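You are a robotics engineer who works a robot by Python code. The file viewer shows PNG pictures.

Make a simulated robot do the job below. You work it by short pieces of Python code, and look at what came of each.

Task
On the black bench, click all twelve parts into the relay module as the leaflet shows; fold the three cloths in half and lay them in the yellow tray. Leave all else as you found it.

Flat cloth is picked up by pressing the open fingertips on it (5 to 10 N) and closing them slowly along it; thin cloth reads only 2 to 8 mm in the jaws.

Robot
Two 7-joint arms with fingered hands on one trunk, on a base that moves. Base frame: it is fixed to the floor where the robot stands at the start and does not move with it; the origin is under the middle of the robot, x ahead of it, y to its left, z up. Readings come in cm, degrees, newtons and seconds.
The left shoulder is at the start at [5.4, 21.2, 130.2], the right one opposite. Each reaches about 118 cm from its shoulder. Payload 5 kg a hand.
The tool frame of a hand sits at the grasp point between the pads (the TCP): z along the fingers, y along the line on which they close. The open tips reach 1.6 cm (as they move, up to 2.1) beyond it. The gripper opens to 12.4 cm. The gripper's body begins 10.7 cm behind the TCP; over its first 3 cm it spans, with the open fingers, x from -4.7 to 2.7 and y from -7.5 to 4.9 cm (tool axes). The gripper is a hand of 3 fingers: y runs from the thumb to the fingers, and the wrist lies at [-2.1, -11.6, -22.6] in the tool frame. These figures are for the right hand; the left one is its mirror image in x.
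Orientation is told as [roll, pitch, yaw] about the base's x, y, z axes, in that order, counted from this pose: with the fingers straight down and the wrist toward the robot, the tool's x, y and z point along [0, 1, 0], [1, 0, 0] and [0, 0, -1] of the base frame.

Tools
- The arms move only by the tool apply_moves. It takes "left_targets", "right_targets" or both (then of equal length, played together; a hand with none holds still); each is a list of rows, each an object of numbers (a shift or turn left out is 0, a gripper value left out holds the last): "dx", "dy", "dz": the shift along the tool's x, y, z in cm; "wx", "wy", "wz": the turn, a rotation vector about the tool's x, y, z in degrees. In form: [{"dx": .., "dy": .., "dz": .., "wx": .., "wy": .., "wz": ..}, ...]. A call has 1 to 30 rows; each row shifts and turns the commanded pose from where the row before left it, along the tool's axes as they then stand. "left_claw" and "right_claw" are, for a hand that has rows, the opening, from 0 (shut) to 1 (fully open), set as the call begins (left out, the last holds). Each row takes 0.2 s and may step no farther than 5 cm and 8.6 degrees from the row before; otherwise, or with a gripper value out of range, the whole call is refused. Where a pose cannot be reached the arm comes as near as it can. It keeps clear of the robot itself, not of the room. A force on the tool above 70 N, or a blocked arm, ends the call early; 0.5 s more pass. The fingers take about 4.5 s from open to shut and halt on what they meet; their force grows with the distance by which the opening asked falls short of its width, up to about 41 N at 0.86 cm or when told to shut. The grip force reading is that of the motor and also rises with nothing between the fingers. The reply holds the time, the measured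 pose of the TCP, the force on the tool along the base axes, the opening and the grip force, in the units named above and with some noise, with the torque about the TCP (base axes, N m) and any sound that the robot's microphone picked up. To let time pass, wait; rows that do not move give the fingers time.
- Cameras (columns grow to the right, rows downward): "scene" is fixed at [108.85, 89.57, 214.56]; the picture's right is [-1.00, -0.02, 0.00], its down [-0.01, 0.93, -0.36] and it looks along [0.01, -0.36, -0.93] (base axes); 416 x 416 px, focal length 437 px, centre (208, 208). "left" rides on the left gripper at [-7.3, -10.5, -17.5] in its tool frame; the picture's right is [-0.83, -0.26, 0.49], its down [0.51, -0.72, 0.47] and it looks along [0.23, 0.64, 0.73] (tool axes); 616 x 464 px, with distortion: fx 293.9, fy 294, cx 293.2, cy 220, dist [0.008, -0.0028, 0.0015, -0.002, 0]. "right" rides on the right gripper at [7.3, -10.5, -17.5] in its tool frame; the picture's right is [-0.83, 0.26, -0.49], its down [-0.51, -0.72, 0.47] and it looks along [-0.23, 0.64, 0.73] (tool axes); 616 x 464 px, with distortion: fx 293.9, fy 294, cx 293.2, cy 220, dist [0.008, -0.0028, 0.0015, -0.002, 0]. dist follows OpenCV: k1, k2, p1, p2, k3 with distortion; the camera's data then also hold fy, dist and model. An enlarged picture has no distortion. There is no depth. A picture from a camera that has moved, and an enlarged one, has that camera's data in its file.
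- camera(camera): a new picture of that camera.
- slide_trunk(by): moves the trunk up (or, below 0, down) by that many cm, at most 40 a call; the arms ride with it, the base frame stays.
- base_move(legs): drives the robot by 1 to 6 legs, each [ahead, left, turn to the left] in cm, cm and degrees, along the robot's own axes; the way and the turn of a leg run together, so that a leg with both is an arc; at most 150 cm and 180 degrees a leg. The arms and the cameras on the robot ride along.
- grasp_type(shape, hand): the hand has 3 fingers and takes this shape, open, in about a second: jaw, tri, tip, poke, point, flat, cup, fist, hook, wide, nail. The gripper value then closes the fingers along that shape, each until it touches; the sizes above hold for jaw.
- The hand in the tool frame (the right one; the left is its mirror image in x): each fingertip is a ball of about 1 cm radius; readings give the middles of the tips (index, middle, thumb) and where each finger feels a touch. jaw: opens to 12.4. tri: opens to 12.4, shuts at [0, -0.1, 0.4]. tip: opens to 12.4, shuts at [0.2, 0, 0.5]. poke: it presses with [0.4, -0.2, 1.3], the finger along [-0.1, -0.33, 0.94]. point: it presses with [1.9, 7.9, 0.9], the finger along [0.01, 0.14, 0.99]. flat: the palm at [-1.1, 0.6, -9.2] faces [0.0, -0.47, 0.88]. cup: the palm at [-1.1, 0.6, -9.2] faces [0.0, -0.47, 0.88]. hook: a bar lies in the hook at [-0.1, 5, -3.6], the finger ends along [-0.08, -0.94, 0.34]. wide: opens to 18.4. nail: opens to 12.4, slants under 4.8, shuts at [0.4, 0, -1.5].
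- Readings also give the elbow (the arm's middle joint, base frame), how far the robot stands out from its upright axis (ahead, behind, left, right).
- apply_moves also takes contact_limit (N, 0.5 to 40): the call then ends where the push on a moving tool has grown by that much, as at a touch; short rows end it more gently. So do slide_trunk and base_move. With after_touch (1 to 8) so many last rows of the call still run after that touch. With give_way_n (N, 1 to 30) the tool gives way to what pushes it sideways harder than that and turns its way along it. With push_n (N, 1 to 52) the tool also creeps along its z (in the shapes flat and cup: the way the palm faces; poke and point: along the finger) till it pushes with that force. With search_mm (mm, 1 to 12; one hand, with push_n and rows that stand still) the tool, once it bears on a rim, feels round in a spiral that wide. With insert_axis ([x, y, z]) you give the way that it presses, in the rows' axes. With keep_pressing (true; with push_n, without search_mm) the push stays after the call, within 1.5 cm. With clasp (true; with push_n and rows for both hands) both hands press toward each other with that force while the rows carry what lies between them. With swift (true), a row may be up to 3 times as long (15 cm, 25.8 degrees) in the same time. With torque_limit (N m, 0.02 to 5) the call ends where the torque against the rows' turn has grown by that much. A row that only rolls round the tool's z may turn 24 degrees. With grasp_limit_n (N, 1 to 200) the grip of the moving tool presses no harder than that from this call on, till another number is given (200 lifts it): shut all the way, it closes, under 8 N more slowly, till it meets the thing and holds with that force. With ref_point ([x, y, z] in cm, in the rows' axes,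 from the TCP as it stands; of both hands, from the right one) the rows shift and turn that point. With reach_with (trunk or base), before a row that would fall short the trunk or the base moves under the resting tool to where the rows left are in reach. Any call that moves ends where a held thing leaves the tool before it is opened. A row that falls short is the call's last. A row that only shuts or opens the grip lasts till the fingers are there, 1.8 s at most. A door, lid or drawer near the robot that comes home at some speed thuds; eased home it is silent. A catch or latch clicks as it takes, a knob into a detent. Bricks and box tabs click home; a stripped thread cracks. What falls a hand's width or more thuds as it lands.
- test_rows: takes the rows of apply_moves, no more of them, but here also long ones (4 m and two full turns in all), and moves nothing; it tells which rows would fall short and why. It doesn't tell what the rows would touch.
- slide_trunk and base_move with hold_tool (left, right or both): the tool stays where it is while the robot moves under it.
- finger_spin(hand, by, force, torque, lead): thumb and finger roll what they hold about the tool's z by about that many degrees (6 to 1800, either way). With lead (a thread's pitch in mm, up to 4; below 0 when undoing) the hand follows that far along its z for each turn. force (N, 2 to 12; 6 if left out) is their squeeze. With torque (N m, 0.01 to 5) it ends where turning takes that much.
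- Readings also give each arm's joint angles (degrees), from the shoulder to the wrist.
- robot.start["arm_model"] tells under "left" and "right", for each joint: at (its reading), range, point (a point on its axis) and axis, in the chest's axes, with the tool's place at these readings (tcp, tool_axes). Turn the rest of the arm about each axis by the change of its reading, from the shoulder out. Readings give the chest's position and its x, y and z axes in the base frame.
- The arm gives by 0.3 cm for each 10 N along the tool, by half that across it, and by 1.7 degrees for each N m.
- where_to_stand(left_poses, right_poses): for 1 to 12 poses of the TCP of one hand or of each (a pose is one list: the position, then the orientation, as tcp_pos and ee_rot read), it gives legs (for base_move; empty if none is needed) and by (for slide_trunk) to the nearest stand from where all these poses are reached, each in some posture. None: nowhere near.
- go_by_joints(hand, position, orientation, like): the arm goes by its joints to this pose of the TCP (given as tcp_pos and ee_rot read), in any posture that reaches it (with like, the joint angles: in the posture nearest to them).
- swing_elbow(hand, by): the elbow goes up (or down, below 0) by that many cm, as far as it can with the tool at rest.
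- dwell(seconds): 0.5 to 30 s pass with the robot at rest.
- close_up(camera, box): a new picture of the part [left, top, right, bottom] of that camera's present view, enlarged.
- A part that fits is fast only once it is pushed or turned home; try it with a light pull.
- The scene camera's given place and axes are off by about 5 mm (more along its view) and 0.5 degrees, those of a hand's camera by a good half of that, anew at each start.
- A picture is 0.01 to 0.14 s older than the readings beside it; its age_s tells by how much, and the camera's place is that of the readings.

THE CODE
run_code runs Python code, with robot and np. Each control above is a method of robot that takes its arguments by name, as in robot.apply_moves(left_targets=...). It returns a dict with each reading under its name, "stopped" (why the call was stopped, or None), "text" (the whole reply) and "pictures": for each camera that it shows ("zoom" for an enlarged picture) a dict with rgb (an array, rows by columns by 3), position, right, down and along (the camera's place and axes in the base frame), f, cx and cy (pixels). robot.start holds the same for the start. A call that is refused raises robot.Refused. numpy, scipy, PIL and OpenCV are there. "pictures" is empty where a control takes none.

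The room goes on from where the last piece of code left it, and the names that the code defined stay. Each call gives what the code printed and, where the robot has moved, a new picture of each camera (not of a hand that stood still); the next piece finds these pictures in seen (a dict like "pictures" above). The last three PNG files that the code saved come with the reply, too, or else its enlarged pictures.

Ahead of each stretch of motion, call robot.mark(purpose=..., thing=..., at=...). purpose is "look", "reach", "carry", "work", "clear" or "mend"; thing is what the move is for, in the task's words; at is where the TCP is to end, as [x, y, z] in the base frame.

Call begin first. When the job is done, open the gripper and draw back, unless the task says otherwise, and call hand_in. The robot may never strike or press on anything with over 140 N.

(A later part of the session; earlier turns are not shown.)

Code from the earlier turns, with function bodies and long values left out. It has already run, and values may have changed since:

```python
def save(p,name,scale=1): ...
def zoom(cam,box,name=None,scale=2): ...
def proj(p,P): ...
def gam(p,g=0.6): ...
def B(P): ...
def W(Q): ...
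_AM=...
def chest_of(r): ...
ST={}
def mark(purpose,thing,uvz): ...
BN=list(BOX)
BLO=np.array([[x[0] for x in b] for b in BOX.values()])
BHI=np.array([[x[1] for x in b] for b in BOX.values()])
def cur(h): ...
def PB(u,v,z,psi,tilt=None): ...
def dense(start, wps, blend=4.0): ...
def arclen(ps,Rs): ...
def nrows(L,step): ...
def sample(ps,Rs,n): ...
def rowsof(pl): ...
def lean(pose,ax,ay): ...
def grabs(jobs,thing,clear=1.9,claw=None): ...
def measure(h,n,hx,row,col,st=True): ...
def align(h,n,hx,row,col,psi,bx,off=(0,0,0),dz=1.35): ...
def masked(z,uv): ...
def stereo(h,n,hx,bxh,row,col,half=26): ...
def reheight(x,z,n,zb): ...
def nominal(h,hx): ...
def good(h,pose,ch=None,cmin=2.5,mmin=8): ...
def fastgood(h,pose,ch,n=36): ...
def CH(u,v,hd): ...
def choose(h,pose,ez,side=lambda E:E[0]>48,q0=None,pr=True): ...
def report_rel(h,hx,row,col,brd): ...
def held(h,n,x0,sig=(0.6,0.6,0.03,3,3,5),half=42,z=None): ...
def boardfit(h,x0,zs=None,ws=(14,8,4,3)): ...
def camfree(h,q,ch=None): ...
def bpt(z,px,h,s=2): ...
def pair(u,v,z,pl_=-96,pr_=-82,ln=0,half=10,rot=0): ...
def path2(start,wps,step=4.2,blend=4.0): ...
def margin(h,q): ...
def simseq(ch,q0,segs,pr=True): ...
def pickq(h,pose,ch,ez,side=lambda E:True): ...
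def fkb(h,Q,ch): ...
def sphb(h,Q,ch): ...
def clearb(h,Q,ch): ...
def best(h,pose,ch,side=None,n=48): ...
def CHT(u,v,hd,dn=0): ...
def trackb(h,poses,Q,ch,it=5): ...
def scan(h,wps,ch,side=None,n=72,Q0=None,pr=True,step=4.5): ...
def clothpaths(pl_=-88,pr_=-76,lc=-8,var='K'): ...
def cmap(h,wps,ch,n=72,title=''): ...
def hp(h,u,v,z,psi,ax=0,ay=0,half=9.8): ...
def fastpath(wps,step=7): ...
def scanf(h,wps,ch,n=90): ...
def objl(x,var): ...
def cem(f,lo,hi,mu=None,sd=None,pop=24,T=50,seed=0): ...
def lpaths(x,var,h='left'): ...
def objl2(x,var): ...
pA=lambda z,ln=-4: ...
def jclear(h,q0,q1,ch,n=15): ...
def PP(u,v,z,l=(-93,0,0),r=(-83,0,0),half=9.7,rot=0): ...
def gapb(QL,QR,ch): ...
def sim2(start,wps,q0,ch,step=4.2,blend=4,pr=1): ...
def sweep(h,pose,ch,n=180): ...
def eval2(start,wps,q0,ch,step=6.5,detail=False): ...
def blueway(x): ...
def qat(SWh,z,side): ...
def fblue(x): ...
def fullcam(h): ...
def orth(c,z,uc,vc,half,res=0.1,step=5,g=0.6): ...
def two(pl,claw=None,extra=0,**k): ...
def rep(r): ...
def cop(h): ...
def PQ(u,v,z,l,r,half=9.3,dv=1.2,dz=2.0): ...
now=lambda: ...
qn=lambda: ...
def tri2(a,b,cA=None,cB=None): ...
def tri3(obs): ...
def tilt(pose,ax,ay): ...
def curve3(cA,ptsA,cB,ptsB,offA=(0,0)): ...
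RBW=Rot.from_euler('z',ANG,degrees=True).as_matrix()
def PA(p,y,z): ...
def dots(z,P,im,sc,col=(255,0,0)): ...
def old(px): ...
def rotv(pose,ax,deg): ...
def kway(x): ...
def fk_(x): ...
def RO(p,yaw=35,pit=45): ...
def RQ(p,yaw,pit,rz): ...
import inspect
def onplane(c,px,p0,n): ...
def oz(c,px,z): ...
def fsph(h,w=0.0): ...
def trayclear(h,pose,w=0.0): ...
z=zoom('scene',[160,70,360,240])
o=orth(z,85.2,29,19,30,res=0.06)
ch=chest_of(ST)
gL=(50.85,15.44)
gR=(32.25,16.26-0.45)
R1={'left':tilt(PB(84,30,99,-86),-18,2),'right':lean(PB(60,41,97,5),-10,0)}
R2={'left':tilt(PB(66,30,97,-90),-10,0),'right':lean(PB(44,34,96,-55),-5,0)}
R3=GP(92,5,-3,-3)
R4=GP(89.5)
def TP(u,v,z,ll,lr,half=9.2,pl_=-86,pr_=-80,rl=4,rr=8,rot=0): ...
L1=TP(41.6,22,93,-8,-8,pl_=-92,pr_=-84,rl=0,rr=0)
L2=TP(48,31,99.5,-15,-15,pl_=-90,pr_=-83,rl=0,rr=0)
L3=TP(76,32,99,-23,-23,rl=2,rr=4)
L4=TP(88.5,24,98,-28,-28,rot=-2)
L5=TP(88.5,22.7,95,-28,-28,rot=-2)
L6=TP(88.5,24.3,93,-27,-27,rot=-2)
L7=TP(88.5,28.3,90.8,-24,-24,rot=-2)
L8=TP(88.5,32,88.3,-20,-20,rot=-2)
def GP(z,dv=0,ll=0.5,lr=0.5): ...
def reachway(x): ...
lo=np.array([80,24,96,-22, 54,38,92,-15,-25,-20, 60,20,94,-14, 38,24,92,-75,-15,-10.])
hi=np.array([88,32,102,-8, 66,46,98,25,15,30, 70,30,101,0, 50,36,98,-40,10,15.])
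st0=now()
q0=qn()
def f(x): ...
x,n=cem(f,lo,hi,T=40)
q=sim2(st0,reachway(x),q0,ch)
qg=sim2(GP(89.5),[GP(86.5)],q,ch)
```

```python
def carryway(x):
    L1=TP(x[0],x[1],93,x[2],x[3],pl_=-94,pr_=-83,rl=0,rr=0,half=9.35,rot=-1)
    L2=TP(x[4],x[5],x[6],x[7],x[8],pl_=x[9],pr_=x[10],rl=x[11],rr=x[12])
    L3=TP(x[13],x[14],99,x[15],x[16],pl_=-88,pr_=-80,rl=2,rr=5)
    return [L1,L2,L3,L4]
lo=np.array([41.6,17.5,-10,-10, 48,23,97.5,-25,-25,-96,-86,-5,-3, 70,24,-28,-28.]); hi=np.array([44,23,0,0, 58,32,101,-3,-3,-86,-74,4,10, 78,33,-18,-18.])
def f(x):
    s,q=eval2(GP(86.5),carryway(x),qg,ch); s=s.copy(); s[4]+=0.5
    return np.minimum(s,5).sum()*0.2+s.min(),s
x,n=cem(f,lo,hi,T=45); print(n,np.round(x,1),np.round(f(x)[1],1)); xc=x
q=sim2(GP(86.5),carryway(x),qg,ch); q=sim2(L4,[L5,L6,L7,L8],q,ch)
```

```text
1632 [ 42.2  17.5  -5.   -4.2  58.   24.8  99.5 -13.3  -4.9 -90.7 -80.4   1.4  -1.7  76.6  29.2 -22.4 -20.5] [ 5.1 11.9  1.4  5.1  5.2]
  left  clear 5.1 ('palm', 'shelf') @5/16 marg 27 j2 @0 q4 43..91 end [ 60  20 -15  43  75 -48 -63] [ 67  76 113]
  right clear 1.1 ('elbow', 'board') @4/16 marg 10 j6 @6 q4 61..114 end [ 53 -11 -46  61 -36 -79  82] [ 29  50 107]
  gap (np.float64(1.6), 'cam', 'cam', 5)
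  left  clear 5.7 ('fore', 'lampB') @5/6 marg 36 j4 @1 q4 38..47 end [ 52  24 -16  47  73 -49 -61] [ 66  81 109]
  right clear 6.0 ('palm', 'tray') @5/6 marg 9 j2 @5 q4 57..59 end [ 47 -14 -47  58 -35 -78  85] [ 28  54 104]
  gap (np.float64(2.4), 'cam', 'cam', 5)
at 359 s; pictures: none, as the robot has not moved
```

```python
lo=np.array([80,24,96,-22, 54,38,92,-15,-25,-20, 60,20,94,-14, 38,24,92,-75,-15,-10.]); hi=np.array([88,32,102,-8, 68,47,98,35,15,30, 70,30,101,0, 52,38,98,-30,10,15.])
def f(x):
    s,q=eval2(st0,reachway(x),q0,ch,step=5); s=s.copy(); s[4]+=2; s[2]+=1
    E=clearb('right',q['right'][None],ch)[2][0]
    return np.minimum(s,5).sum()*0.2+s.min()-0.4*max(0,abs(E[2]-113)-2)-0.01*(abs(x[8])+abs(x[9])+abs(x[18])+abs(x[19])),s
x,n=cem(f,lo,hi,T=35); print(n,np.round(x,1),np.round(f(x)[1],1))
q=sim2(st0,reachway(x),q0,ch); xr=x
qg=sim2(GP(89.5),[GP(86.5)],q,ch)
lo=np.array([41.6,17.5,-10,-10, 48,23,97.5,-25,-25,-96,-86,-5,-3, 70,24,-28,-28.]); hi=np.array([44,23,0,0, 56,32,101,-3,-3,-86,-74,4,10, 78,33,-18,-18.])
def f(x):
    s,q=eval2(GP(86.5),carryway(x),qg,ch); s=s.copy(); s[4]+=0.5
    return np.minimum(s,5).sum()*0.2+s.min(),s
x,n=cem(f,lo,hi,T=25); print(n,np.round(x,1),np.round(f(x)[1],1)); xc=x
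q=sim2(GP(86.5),carryway(x),qg,ch); q=sim2(L4,[L5,L6,L7,L8],q,ch)
```

```text
1032 [ 81.8  26.7  98.7 -15.7  55.5  46.3  92.7  14.7  -8.8  -0.2  61.7  24.9 100.2 -11.7  41.5  35.6  92.  -73.9   0.2   0. ] [ 3.6 14.5  2.8  7.3  7.1]
  left  clear 3.6 ('wrist', 'shelf') @26/27 marg 27 j2 @26 q4 50..95 end [ 49   4 -39  75  31 -69  -5] [ 52  70 104]
  right clear 1.7 ('fore', 'shelf') @1/27 marg 14 j6 @20 q4 83..123 end [ 49  50 -61 110  23 -86  85] [-15  30 114]
  gap (np.float64(1.9), 'cam', 'cam', 26)
  left  clear 5.9 ('wrist', 'shelf') @0/1 marg 26 j2 @0 q4 72..72 end [ 48   3 -40  72  31 -66  -6] [ 52  70 103]
  right clear 4.3 ('wrist', 'shelf') @0/1 marg 31 j6 @0 q4 107..107 end [ 48  49 -62 107  21 -84  86] [-15  31 113]
  gap (np.float64(1.9), 'cam', 'cam', 0)
1032 [ 44.   21.9   0.   -6.8  54.2  27.9  97.6  -3.1 -11.6 -95.1 -83.1  -1.1   8.3  73.2  25.6 -25.8 -18.3] [ 5.  11.9  4.3  7.4  5.6]
  left  clear 5.1 ('elbow', 'counter') @2/16 marg 27 j2 @0 q4 43..92 end [ 60  20 -14  43  74 -48 -63] [ 67  76 113]
  right clear 4.3 ('wrist', 'shelf') @0/16 marg 13 j6 @6 q4 61..119 end [ 68  -3 -74  61  -9 -86  98] [ 28  41 115]
  gap (np.float64(1.9), 'cam', 'cam', 0)
  left  clear 5.7 ('fore', 'lampB') @5/6 marg 36 j4 @1 q4 38..47 end [ 52  24 -16  47  72 -49 -61] [ 66  81 109]
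  right clear 6.0 ('palm', 'tray') @5/6 marg 16 j2 @5 q4 57..59 end [ 61  -7 -75  58  -8 -85 101] [ 29  45 111]
  gap (np.float64(2.4), 'cam', 'cam', 5)
at 359 s; pictures: none, as the robot has not moved
```

```python
wps=reachway(xr)
def prof(h,wl):
    d=dense(cur(h),wl,4); ps=sample(*d,nrows(arclen(*d)[-1],2.5)); T=trackb(h,ps,[qn()[h]],ch)[:,0]; c,nm,E=clearb(h,T,ch); return np.round(c[:14],1),np.round(E[-1]),np.round(c.min(),1)
print(prof('right',[w['right'] for w in wps]))
for a in (RQ([70,46,93],10,35,-45),RQ([69,46,93],15,35,-35),RQ([68,45,93],0,35,-45),RQ([68,46,92.5],10,30,-30),RQ([67,46,92.5],15,40,-20)):
    print(prof('right',[a]+[w['right'] for w in wps]))
```

```text
(array([2.4, 2. , 1.7, 1.9, 2.5, 2.6, 2.7, 3.2, 3.2, 3.1, 3.5, 4.4, 5.5, 6.4]), array([-15.,  30., 114.]), np.float64(1.7))
(array([2.9, 3.5, 4.1, 3.8, 3.2, 3.1, 3.4, 4.1, 4.3, 4.5, 4.7, 4.5, 4.6, 5.2]), array([-15.,  30., 114.]), np.float64(1.8))
(array([2.7, 3. , 3.3, 3.4, 3.4, 3.7, 4.4, 4.7, 4.9, 5.2, 4.9, 4.8, 5.2, 5.9]), array([-15.,  30., 114.]), np.float64(1.8))
(array([2.7, 3. , 3.6, 3.9, 3.7, 3.2, 3.1, 3.7, 4.4, 4.4, 5. , 4.6, 4.5, 5. ]), array([-15.,  30., 115.]), np.float64(1.8))
(array([2.6, 2.6, 2.8, 3.1, 3.3, 3.6, 4. , 4.8, 4.9, 5.3, 5.1, 4.9, 5.2, 5.9]), array([-15.,  30., 114.]), np.float64(1.8))
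(array([2.6, 2.5, 2.7, 3. , 3.6, 4.3, 4.9, 5.4, 5.9, 6.5, 6.5, 6.8, 6.3, 5.9]), array([-15.,  30., 115.]), np.float64(1.8))
at 359 s; pictures: none, as the robot has not moved
```

```python
def prof(h,wl,q0=None,st=None):
    d=dense(st or cur(h),wl,4); ps=sample(*d,nrows(arclen(*d)[-1],4.2)); T=trackb(h,ps,[qn()[h] if q0 is None else q0],ch)[:,0]; c,nm,E=clearb(h,T,ch)
    for p,t,a,b,e in zip(ps,T,c,nm,E): print(np.round(B(p[0])).astype(int),np.round(t).astype(int),round(a,1),b,np.round(e).astype(int))
a=RQ([69,46,93],15,35,-35)
prof('right',[a]+[w['right'] for w in wps])
```

```text
[71 42 95] [ 87  11 -98  85  71 -54 -38] 2.8 ('fore', 'shelf') [ 22  30 129]
[70 44 94] [  86   12 -100   90   62  -53  -26] 3.2 ('fore', 'shelf') [ 21  30 128]
[68 46 93] [ 83  14 -99  95  54 -53 -14] 3.4 ('fore', 'shelf') [ 19  29 126]
[66 46 93] [ 82  18 -97  98  54 -51 -10] 3.7 ('fore', 'shelf') [ 16  28 125]
[64 46 93] [ 80  21 -95 101  54 -50  -5] 4.7 ('fore', 'shelf') [ 13  27 123]
[62 46 93] [ 77  25 -93 103  54 -48  -1] 5.0 ('fore', 'shelf') [ 10  26 122]
[60 46 93] [ 75  28 -91 106  54 -46   4] 4.8 ('fore', 'shelf') [  7  26 121]
[58 46 93] [ 72  32 -89 108  54 -43   8] 5.0 ('fore', 'shelf') [  4  26 120]
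[56 46 93] [ 69  35 -87 110  52 -42  14] 6.1 ('fore', 'shelf') [  1  26 119]
[54 45 93] [ 66  37 -85 113  46 -44  23] 7.4 ('fore', 'shelf') [ -2  27 117]
[53 45 93] [ 63  38 -82 115  40 -49  32] 8.7 ('fore', 'shelf') [ -3  27 116]
[52 44 93] [ 61  39 -80 117  34 -54  40] 10.0 ('fore', 'shelf') [ -4  28 115]
[51 43 92] [ 59  39 -78 119  29 -59  47] 11.1 ('fore', 'shelf') [ -5  28 114]
[50 42 92] [ 57  39 -77 120  26 -64  53] 12.1 ('fore', 'shelf') [ -5  29 113]
[49 41 92] [ 56  39 -75 122  23 -70  60] 12.8 ('fore', 'shelf') [ -6  29 112]
[47 40 92] [ 54  39 -74 122  20 -75  65] 13.4 ('fore', 'shelf') [ -6  30 112]
[46 39 92] [ 53  39 -73 123  18 -81  70] 13.8 ('fore', 'relays') [ -6  30 111]
[45 38 92] [ 52  38 -72 123  17 -87  75] 13.6 ('fore', 'relays') [ -6  31 110]
[44 37 92] [ 51  38 -71 123  16 -92  80] 13.3 ('fore', 'relays') [ -6  31 110]
[43 36 92] [ 51  37 -70 123  16 -97  85] 13.1 ('fore', 'relays') [ -6  32 109]
[41 34 92] [  50   38  -68  122   16 -101   88] 13.2 ('fore', 'relays') [ -6  32 109]
[39 31 92] [ 49  41 -66 121  18 -99  89] 12.0 ('fore', 'shelf') [ -9  31 110]
[37 27 92] [ 49  44 -64 119  19 -96  88] 11.0 ('fore', 'shelf') [-11  31 112]
[35 23 92] [ 49  47 -63 118  20 -94  88] 7.8 ('wrist', 'shelf') [-13  31 113]
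[33 19 91] [ 49  50 -62 115  21 -90  87] 4.4 ('wrist', 'shelf') [-15  30 114]
[32 17 90] [ 49  50 -61 112  22 -88  86] 2.4 ('wrist', 'shelf') [-15  30 114]
[32 16 90] [ 49  50 -61 110  23 -86  85] 1.8 ('wrist', 'shelf') [-15  30 114]
at 359 s; pictures: none, as the robot has not moved
```

```python
x=xr
R0={'left':tilt(PB(90,25.5,98,-86),-17,2),'right':RQ([69,46,93],15,35,-35)}
R1={'left':tilt(PB(81.8,27,98.7,-86),-15.7,2),'right':tilt(PB(55.5,46,92.7,14.7),-8.8,0)}
R2={'left':tilt(PB(61.7,27,96,-90),-10,0),'right':tilt(PB(41.5,35,92,-73),0,0)}
wps=[R0,R1,R2,GP(89.8,4.5,-1,-1),GP(88.2)]
q=sim2(now(),wps,qn(),ch)
pl=path2(now(),wps)
print(len(pl['left'])); print(robot.test_rows(**rowsof(pl))['text'][:300])
```

```text
left  clear 3.3 ('elbow', 'counter') @18/27 marg 26 j2 @26 q4 50..95 end [ 48   3 -39  74  31 -68  -6] [ 52  70 103]
  right clear 2.8 ('fore', 'shelf') @0/27 marg 16 j6 @20 q4 85..123 end [ 49  50 -62 109  22 -85  86] [-15  30 114]
  gap (np.float64(1.9), 'cam', 'cam', 26)
27
every row is in reach
left fingertips at the last pose, as now bent (base frame): [[113.5, 24.2, 87.7], [115.8, 24.8, 87.8], [113.0, 28.4, 87.9]]
right fingertips at the last pose, as now bent (base frame): [[98.0, 18.0, 87.9], [95.8, 16.8, 87.9], [95.1, 21.4, 88.1]]
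at 359 s; pictures: scene
```

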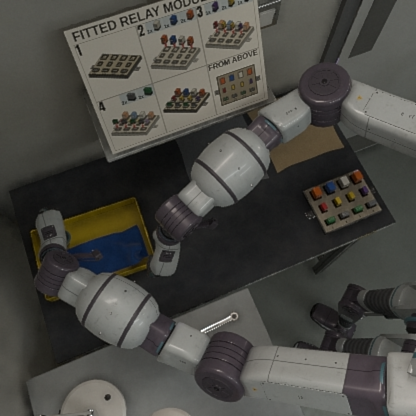

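```python
mark('reach','grey cloth',(gL[0],gL[1],86.5))
r=two(pl,claw=7.3)
cL=fullcam('left'); cR=fullcam('right')
save(orth(cL,85.25,42,17,17,res=0.04),'l.png'); save(orth(cR,85.4,42,17,17,res=0.04,g=0.5),'r.png')
z=zoom('scene',[20,180,170,310]); save(orth(z,86.0,89,30,18,res=0.04),'o.png')
```

```text
t 365.2 stopped None []
  left  [50.92 15.37 88.19] F [-0.6, 0.4, -0.7] T [-0.14, -0.1, 0.06] w 7.02 g 0.1 el [ 54.  70. 104.] [ 50   5 -43  73  34 -66  -3] (4.6, 'wrist', 'shelf')
        tips [[-0.82, 4.54, 0.51], [1.56, 4.6, 0.42], [-0.02, -4.76, 0.38]] touch None
  right [32.16 15.9  88.44] F [0.2, 0.0, 0.2] T [0.0, 0.03, -0.01] w 7.1 g 0.2 el [-15.  30. 114.] [ 49  50 -62 109  23 -85  86] (2.7, 'wrist', 'shelf')
        tips [[0.93, 4.61, 0.48], [-1.62, 4.61, 0.46], [0.02, -4.82, 0.49]] touch None
at 365 s; pictures: scene, right, left, l.png, r.png, o.png
```

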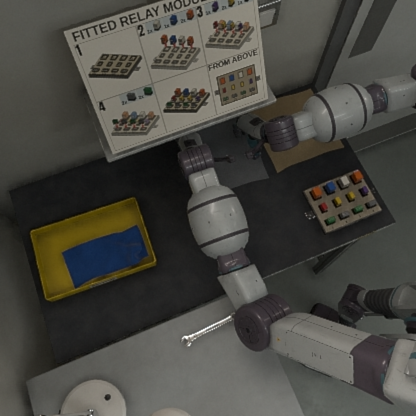

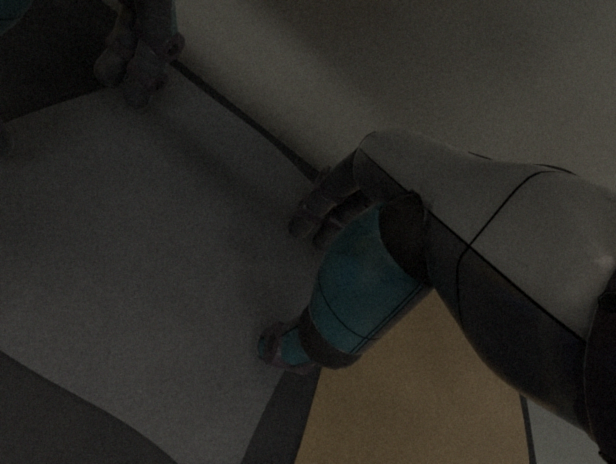

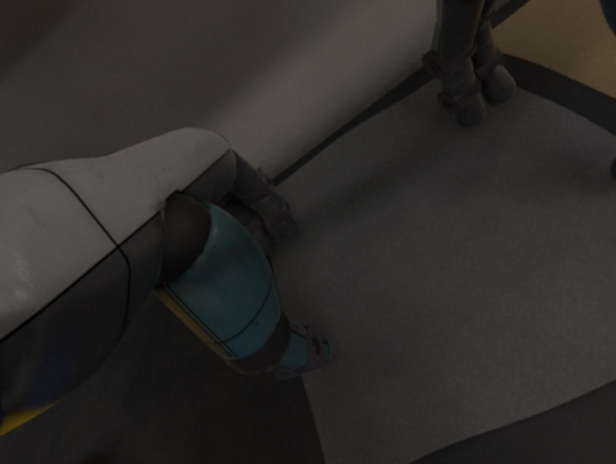

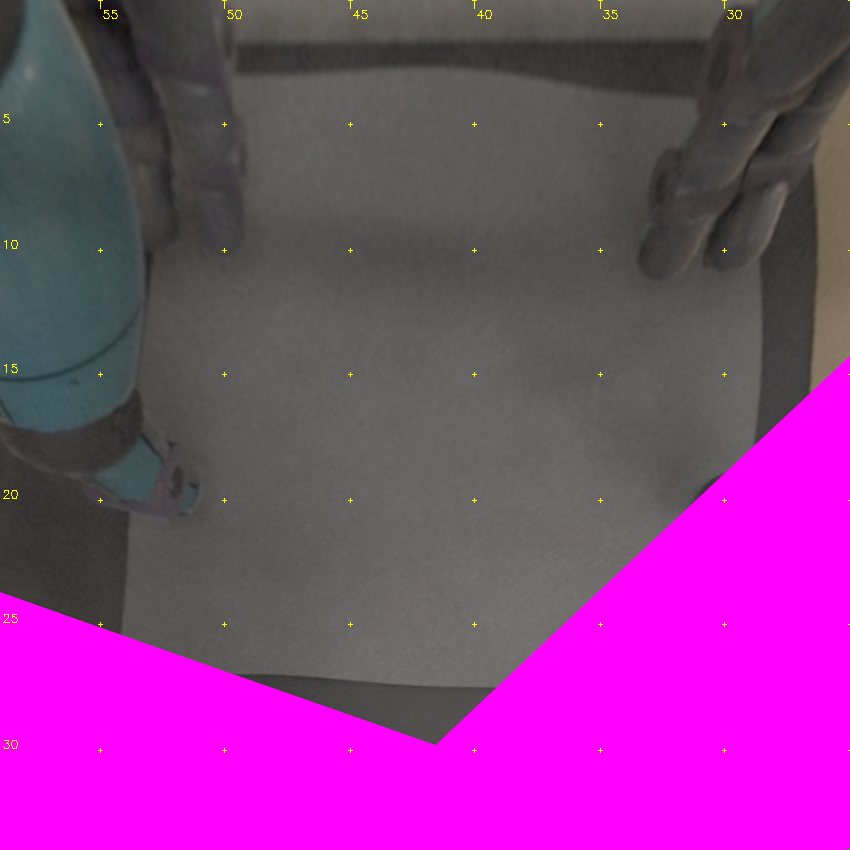

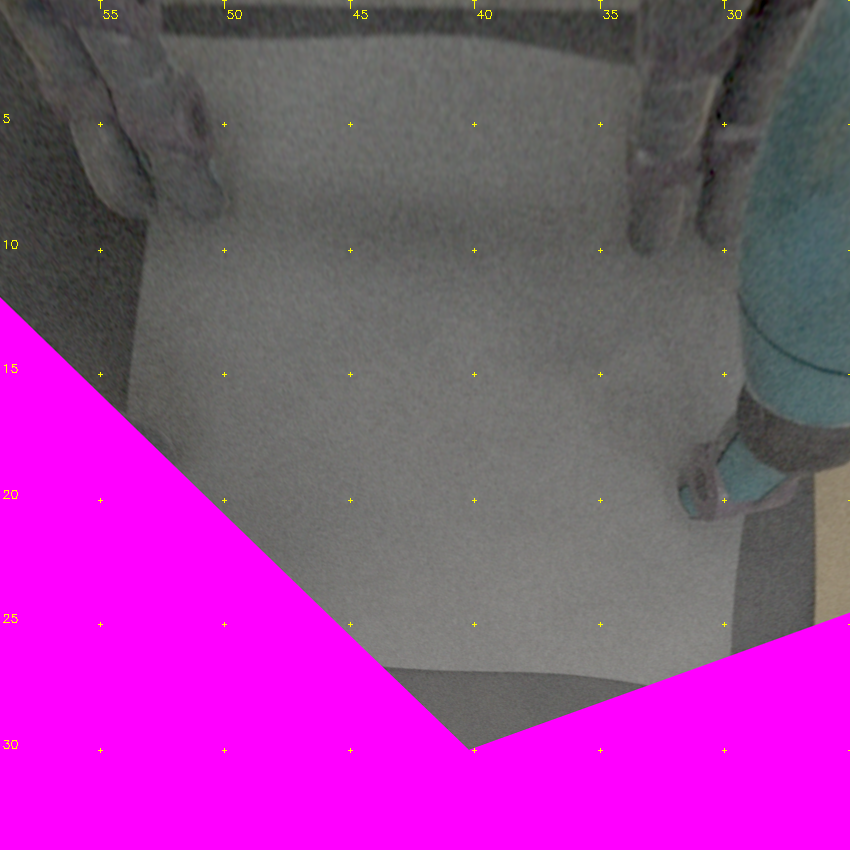

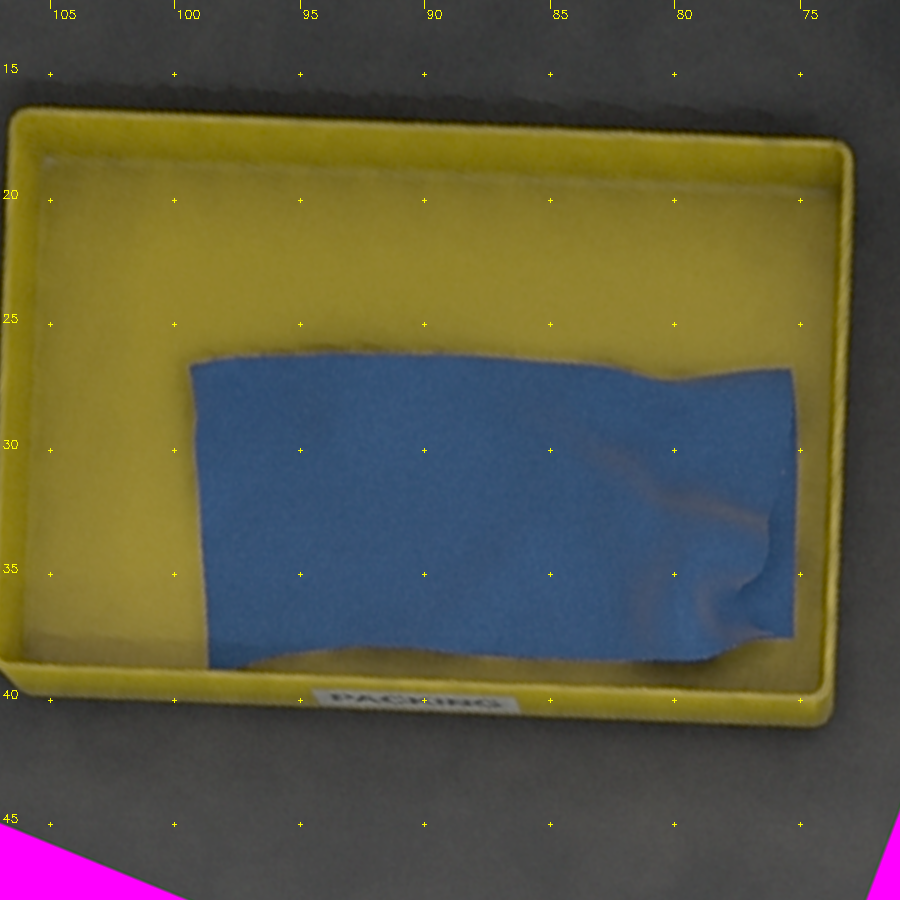

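```python
F0={h:(np.array(ST[h+'_ft_force']),np.array(ST[h+'_ft_torque'])) for h in ('left','right')}
gL=(50.5,14.9); gR=(31.85,15.15)
pl=path2(now(),[GP(87.0)],step=1.2)
r=two(pl)
F0={h:(np.array(ST[h+'_ft_force']),np.array(ST[h+'_ft_torque'])) for h in ('left','right')}
mark('work','grey cloth',(gL[0],gL[1],86.4))
r=robot.apply_moves(left_targets=[{}]*4,right_targets=[{}]*4,push_n=8); rep(r)
print(cop('left'),cop('right'))
```

```text
t 366.0 stopped None []
  left  [50.65 14.86 87.06] F [-0.8, 0.4, -0.6] T [-0.12, -0.14, 0.08] w 7.02 g 0.0 el [ 53.  70. 104.] [ 50   4 -43  72  33 -65  -4] (5.2, 'wrist', 'shelf')
        tips [[-0.82, 4.54, 0.51], [1.56, 4.6, 0.42], [-0.02, -4.76, 0.38]] touch None
  right [31.72 15.17 87.13] F [0.1, 0.3, 0.0] T [-0.06, -0.02, -0.02] w 7.1 g 0.1 el [-15.  31. 114.] [ 48  50 -62 107  22 -83  85] (3.5, 'wrist', 'shelf')
        tips [[0.93, 4.61, 0.48], [-1.62, 4.61, 0.46], [0.02, -4.82, 0.49]] touch None
t 367.3 stopped None []
  left  [50.57 14.88 86.28] F [1.3, 0.5, 12.3] T [-0.13, -0.2, 0.1] w 7.18 g 0.1 el [ 53.  70. 104.] [ 49   4 -43  71  33 -63  -4] (6.1, 'wrist', 'shelf')
        tips [[-0.82, 4.54, 0.51], [1.58, 4.62, 0.58], [0.06, -4.68, 0.27]] touch [[-1.33, 4.92, 1.57], None, [-0.44, -5.33, 1.59]]
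  right [31.68 15.18 86.61] F [0.2, -0.6, 10.0] T [-0.34, -0.11, -0.04] w 7.28 g 0.3 el [-15.  31. 114.] [ 48  50 -62 107  21 -83  86] (4.2, 'wrist', 'shelf')
        tips [[0.76, 4.58, 0.52], [-1.62, 4.61, 0.46], [0.03, -4.66, 0.28]] touch [[1.43, 4.99, 1.6], None, None]
[ 0.17  0.15 12.89] [-0.52  2.76 10.  ]
at 367 s; pictures: scene, right, left
```

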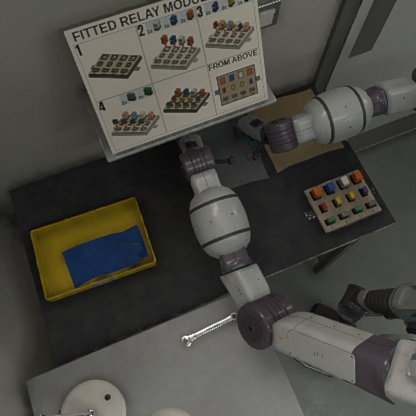

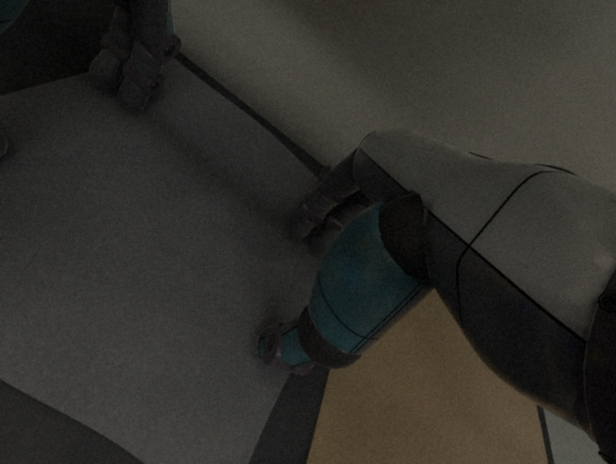

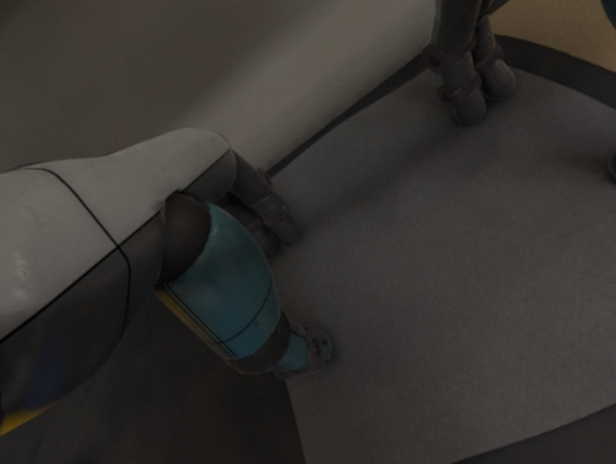

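```python
r=robot.apply_moves(left_targets=[{}]*7,right_targets=[{'wx':-0.7}]+[{}]*6,left_claw=1.8/12.4,right_claw=1.8/12.4,push_n=8); rep(r)
print(cop('left'),cop('right'))
cL=fullcam('left'); cR=fullcam('right')
save(gam(cL['rgb'],0.5),'l.png',2); save(gam(cR['rgb'],0.45),'r.png',2)
```

```text
t 369.3 stopped None []
  left  [50.63 14.88 86.18] F [-0.6, 0.1, 2.7] T [-0.1, -0.1, 0.07] w 2.82 g 17.9 el [ 53.  70. 104.] [ 49   4 -43  71  33 -64  -4] (6.2, 'wrist', 'shelf')
        tips [[-0.81, 0.77, 0.18], [1.58, 3.41, 0.33], [-0.08, -0.94, -0.05]] touch None
  right [31.78 15.15 86.46] F [0.9, -0.4, 1.2] T [-0.01, 0.01, -0.02] w 1.38 g 6.2 el [-15.  31. 113.] [ 48  50 -62 107  21 -83  86] (4.3, 'wrist', 'shelf')
        tips [[0.94, 0.81, 0.33], [-1.63, 1.13, 0.3], [0.05, -1.1, 0.08]] touch None
[-1.01 -1.11  3.3 ] [-0.6  -6.12  1.2 ]
at 369 s; pictures: scene, right, left, l.png, r.png
```

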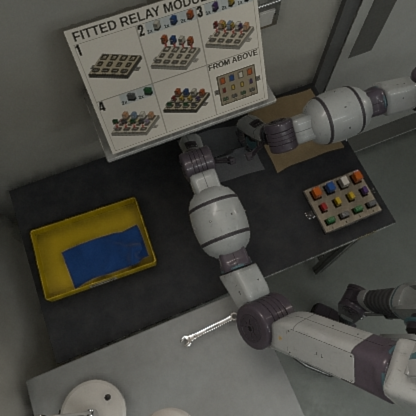

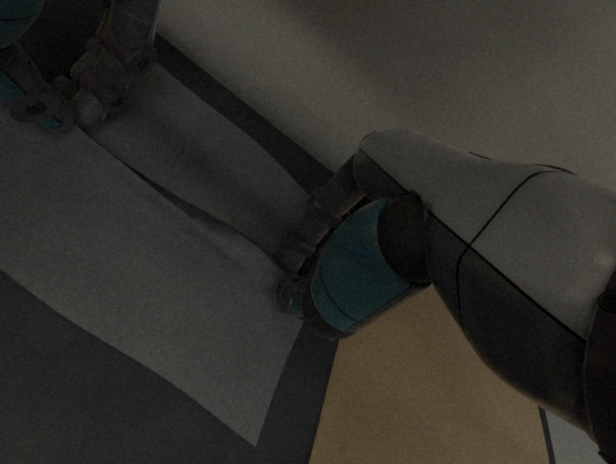

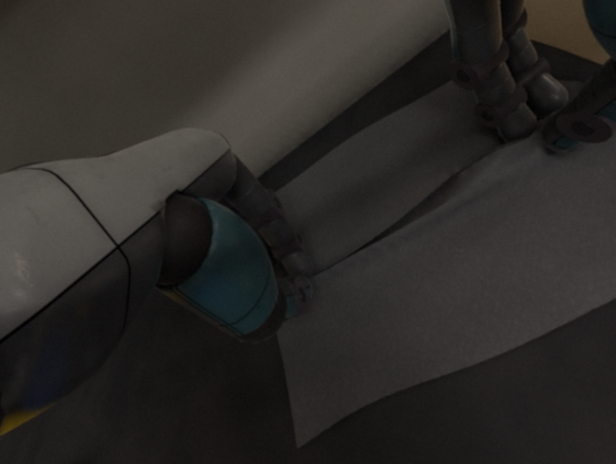

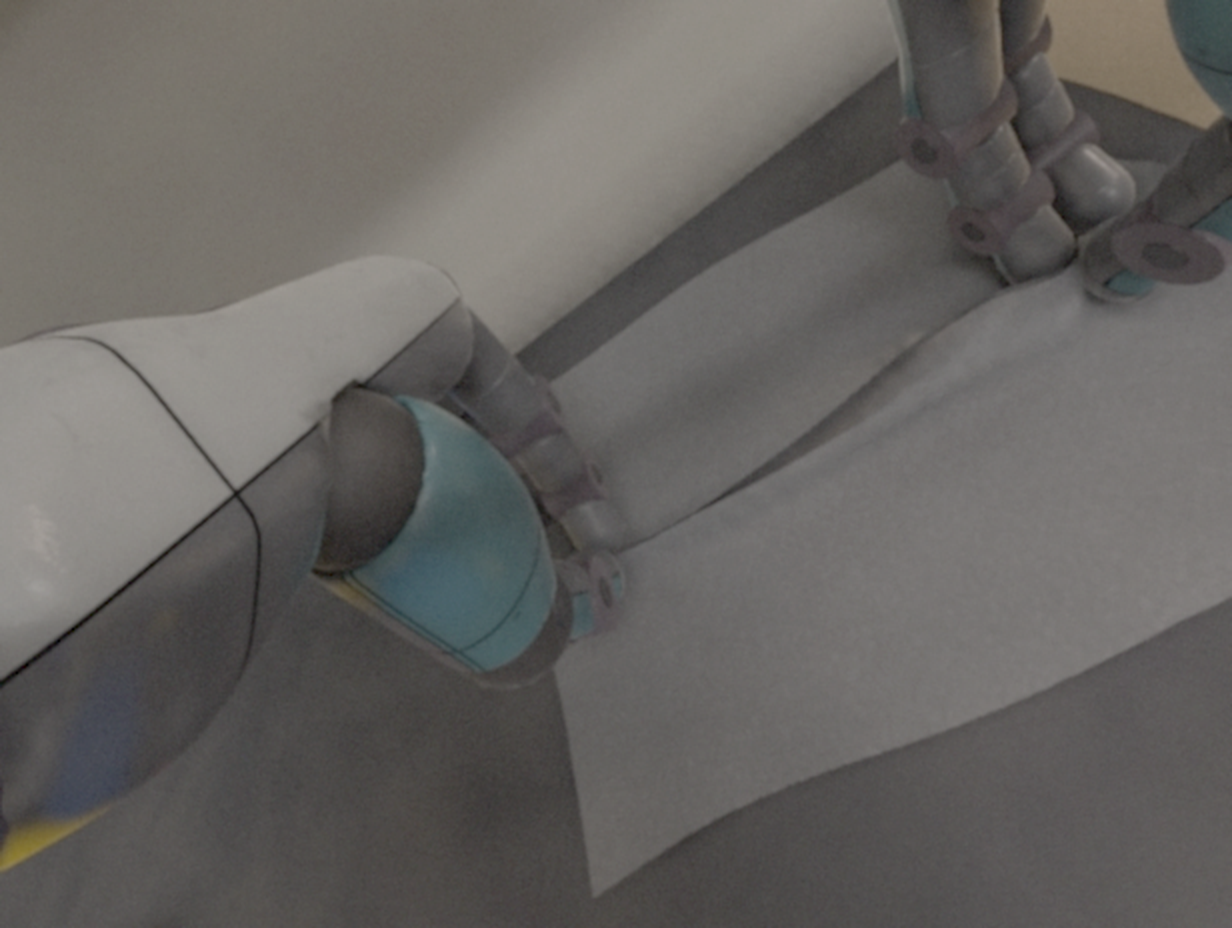

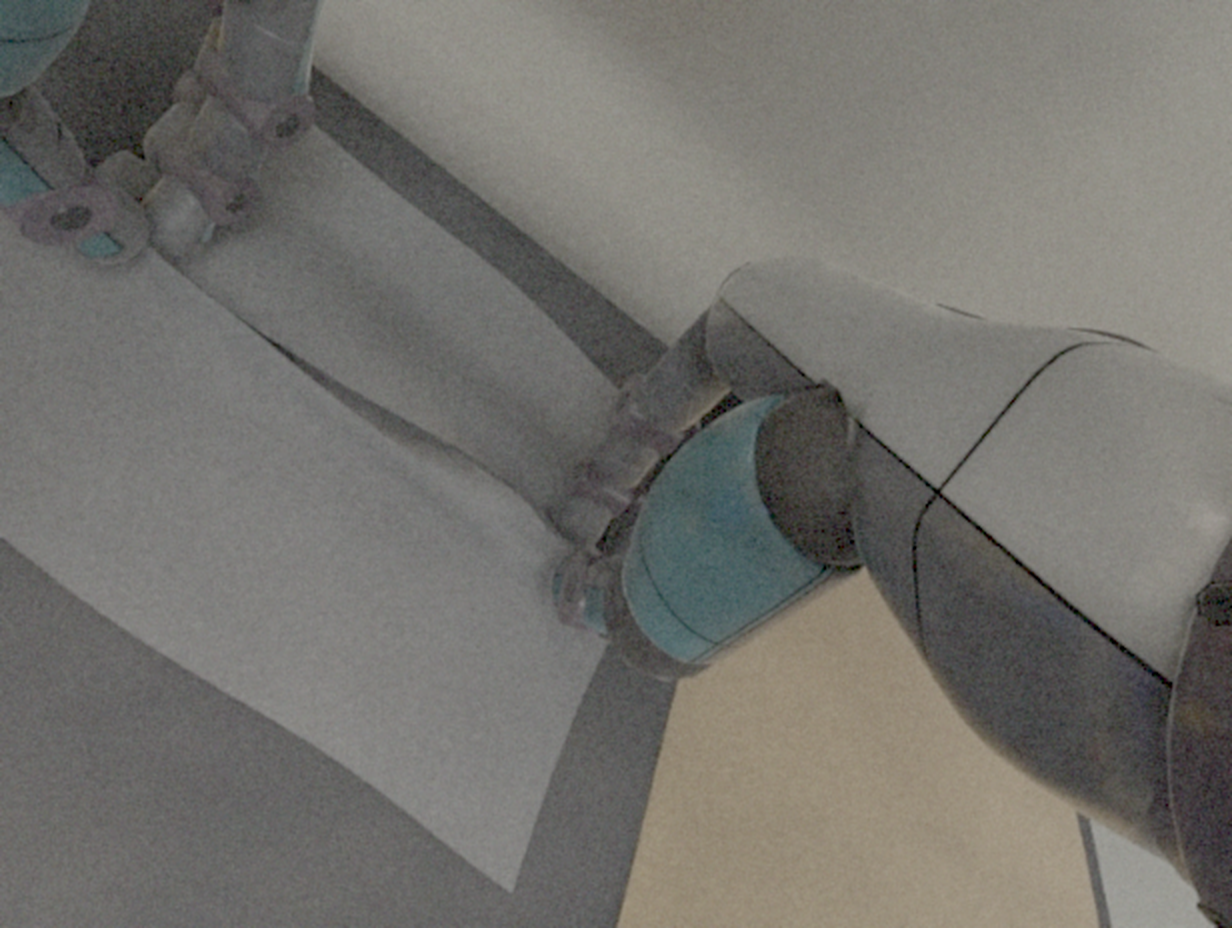

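```python
a=orth(cL,85.25,42,17,17,res=0.05); b=orth(cR,85.4,42,17,17,res=0.05,g=0.5); save(np.concatenate([np.array(a),np.array(b)],1),'o.png')
def zav(h,box,n=4):
    return np.mean([robot.close_up(camera=h,box=box)['pictures']['zoom']['rgb'].astype(float) for i in range(n)],0)
a=zav('right',[0,40,160,160]); save(gam(np.clip(a*2.2,0,255),0.7),'r.png',2)
a=zav('left',[456,60,616,180]); save(gam(np.clip(a*2.0,0,255),0.7),'l.png',2)
```

```text
at 370 s; pictures: o.png, r.png, l.png
```

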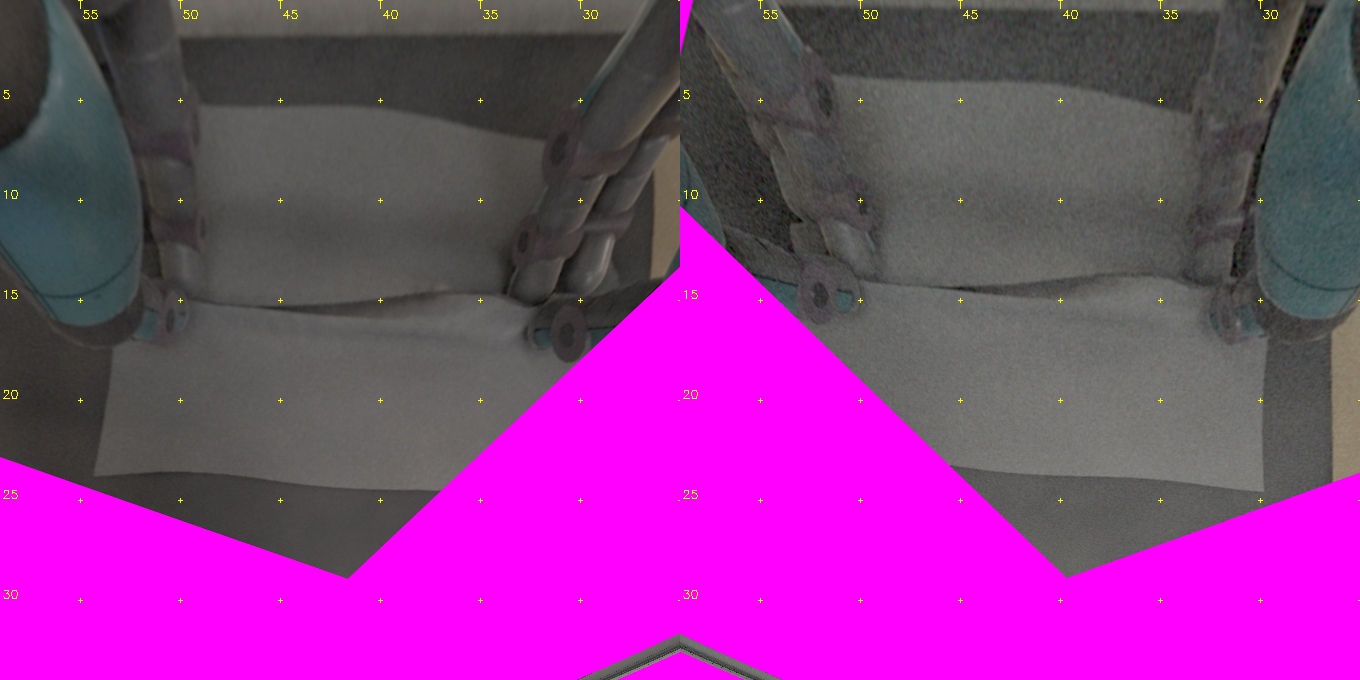

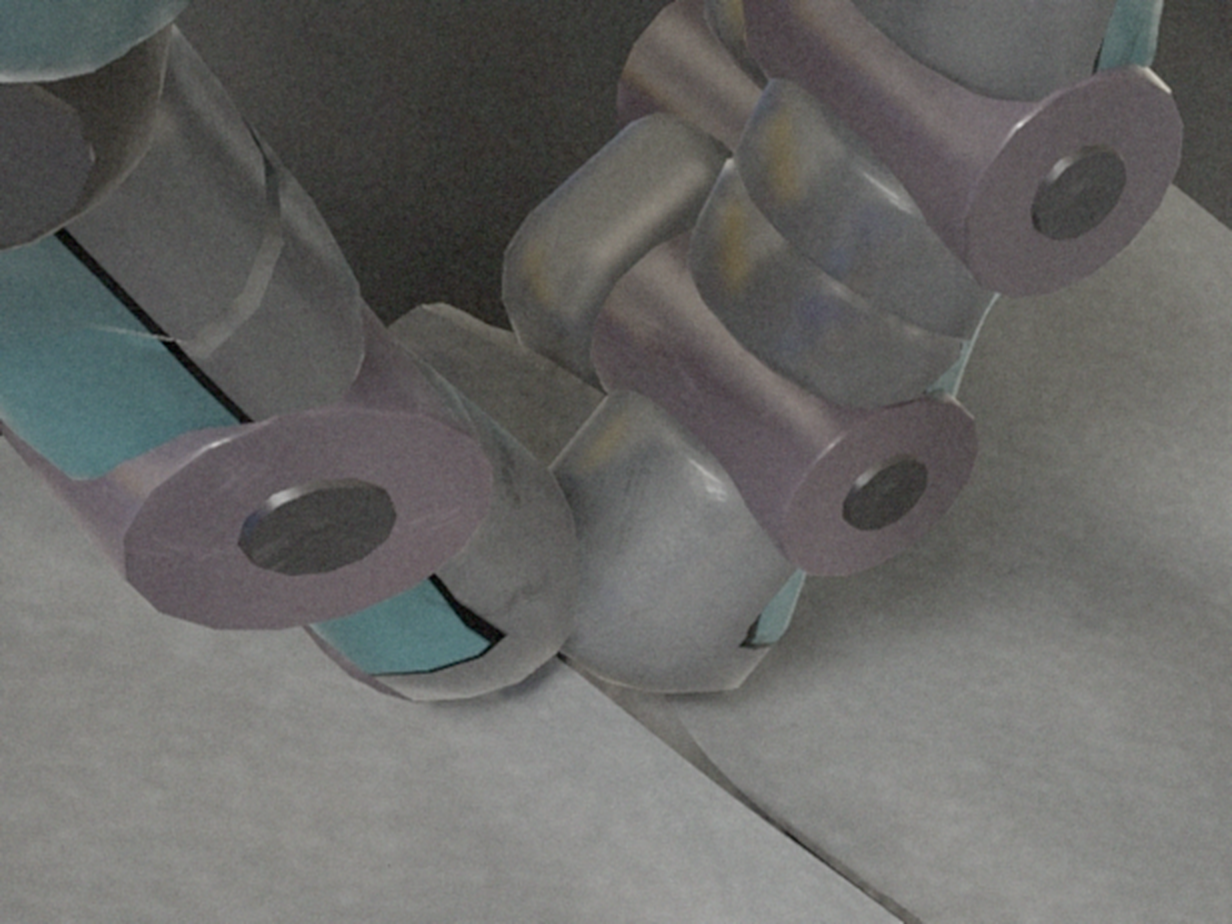

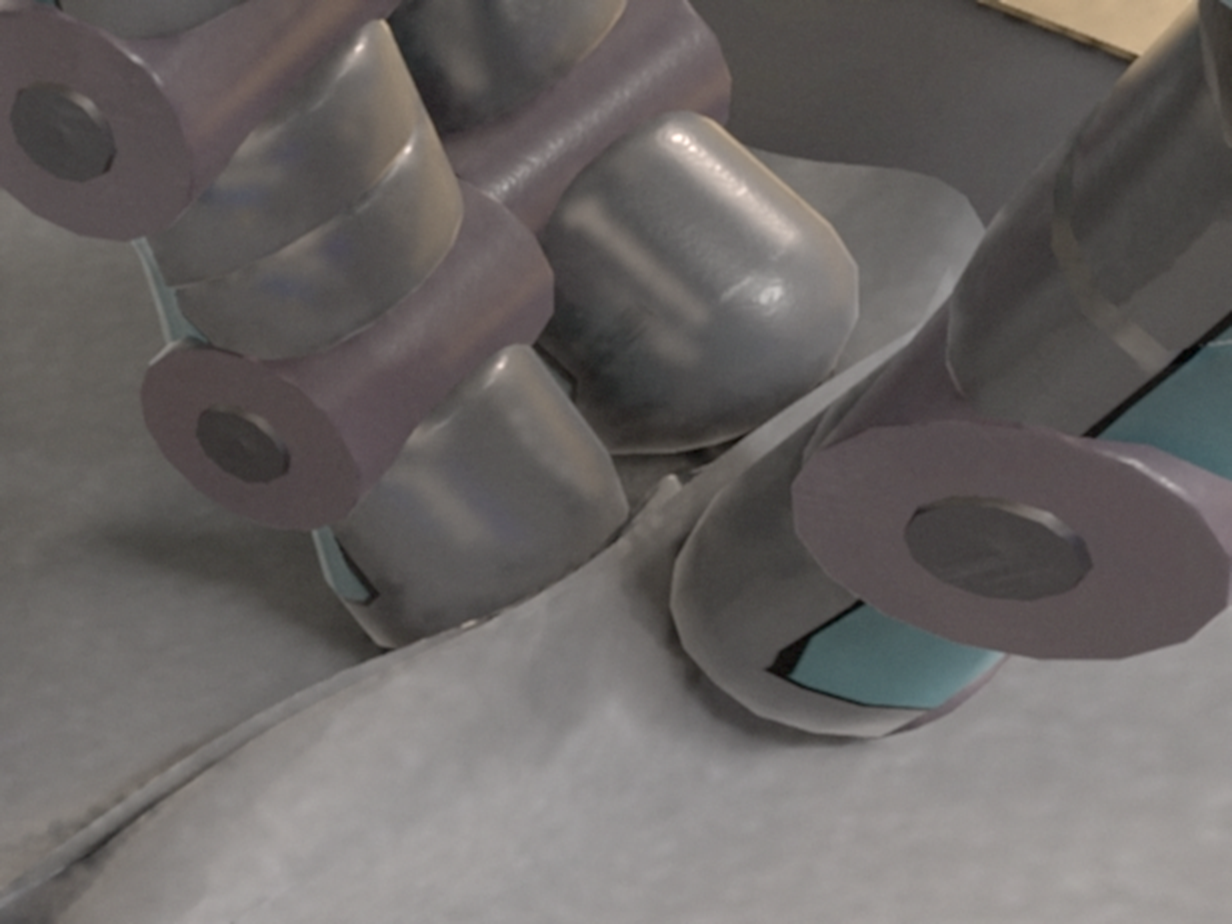

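```python
def ou(c,px,u):
    return np.round(B(onplane(c,px,W([u,0,0]),RBW[:,0])),2)
k=160/1232
def zr(px): return (px[0]*k,40+px[1]*k)
def zl(px): return (456+px[0]*k,60+px[1]*k)
for h,c in (('left',cR),('right',cL)):
    p,R=cur(h); T=np.array(ST[h+'_fingertips']); P=p+T@R.T
    print(h,np.round(B(P),2)); q=proj(c,P); print('  proj zoom px',np.round((q-([0,40] if h=='left' else [456,60]))/k))
for nm,px in (('peak',(435,305)),('front',(390,322)),('back1',(512,332)),('back2',(605,392))):
    print(nm,[ou(cR,zr(px),u) for u in (52.5,53.3,54)])
for nm,px in (('r edge back',(760,152)),('r edge top',(930,178)),('r edge top2',(983,225))):
    print(nm,[ou(cL,zl(px),u) for u in (28.3,29,29.7)])
print('ridge',[ou(cL,zl((672,478)),u) for u in (31,31.5,32)])
a=zav('left',[250,230,370,320]); save(gam(np.clip(a*2.0,0,255),0.7),'l.png',2)
a=zav('right',[240,220,360,310]); save(gam(np.clip(a*2.2,0,255),0.7),'r.png',2)
a=zav('left',[300,110,560,305]); save(gam(np.clip(a*2.3,0,255),1.0),'o.png',2)
```

```text
left [[49.75 14.18 85.99]
 [51.9  11.35 85.85]
 [50.63 15.82 86.23]]
  proj zoom px [[586. 622.]
 [627. 348.]
 [305. 622.]]
right [[32.79 14.44 86.13]
 [30.27 13.85 86.17]
 [31.71 16.25 86.38]]
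  proj zoom px [[457. 478.]
 [689. 245.]
 [798. 475.]]
peak [array([52.5 , 12.65, 86.4 ]), array([53.3 , 11.89, 85.43]), array([54.  , 11.23, 84.58])]
front [array([52.5 , 13.08, 86.4 ]), array([53.3 , 12.35, 85.44]), array([54.  , 11.7 , 84.59])]
back1 [array([52.5 , 11.93, 85.79]), array([53.3 , 11.13, 84.8 ]), array([54.  , 10.44, 83.92])]
back2 [array([52.5 , 10.98, 84.67]), array([53.3 , 10.13, 83.6 ]), array([54.  ,  9.38, 82.68])]
r edge back [array([28.3 , 12.63, 84.97]), array([29.  , 13.22, 85.79]), array([29.7 , 13.81, 86.62])]
r edge top [array([28.3 , 14.07, 85.36]), array([29.  , 14.6 , 86.16]), array([29.7 , 15.12, 86.96])]
r edge top2 [array([28.3 , 14.57, 85.11]), array([29.  , 15.07, 85.93]), array([29.7 , 15.57, 86.74])]
ridge [array([31.  , 14.69, 84.71]), array([31.5 , 15.11, 85.42]), array([32.  , 15.54, 86.14])]
at 370 s; pictures: l.png, r.png, o.png
```

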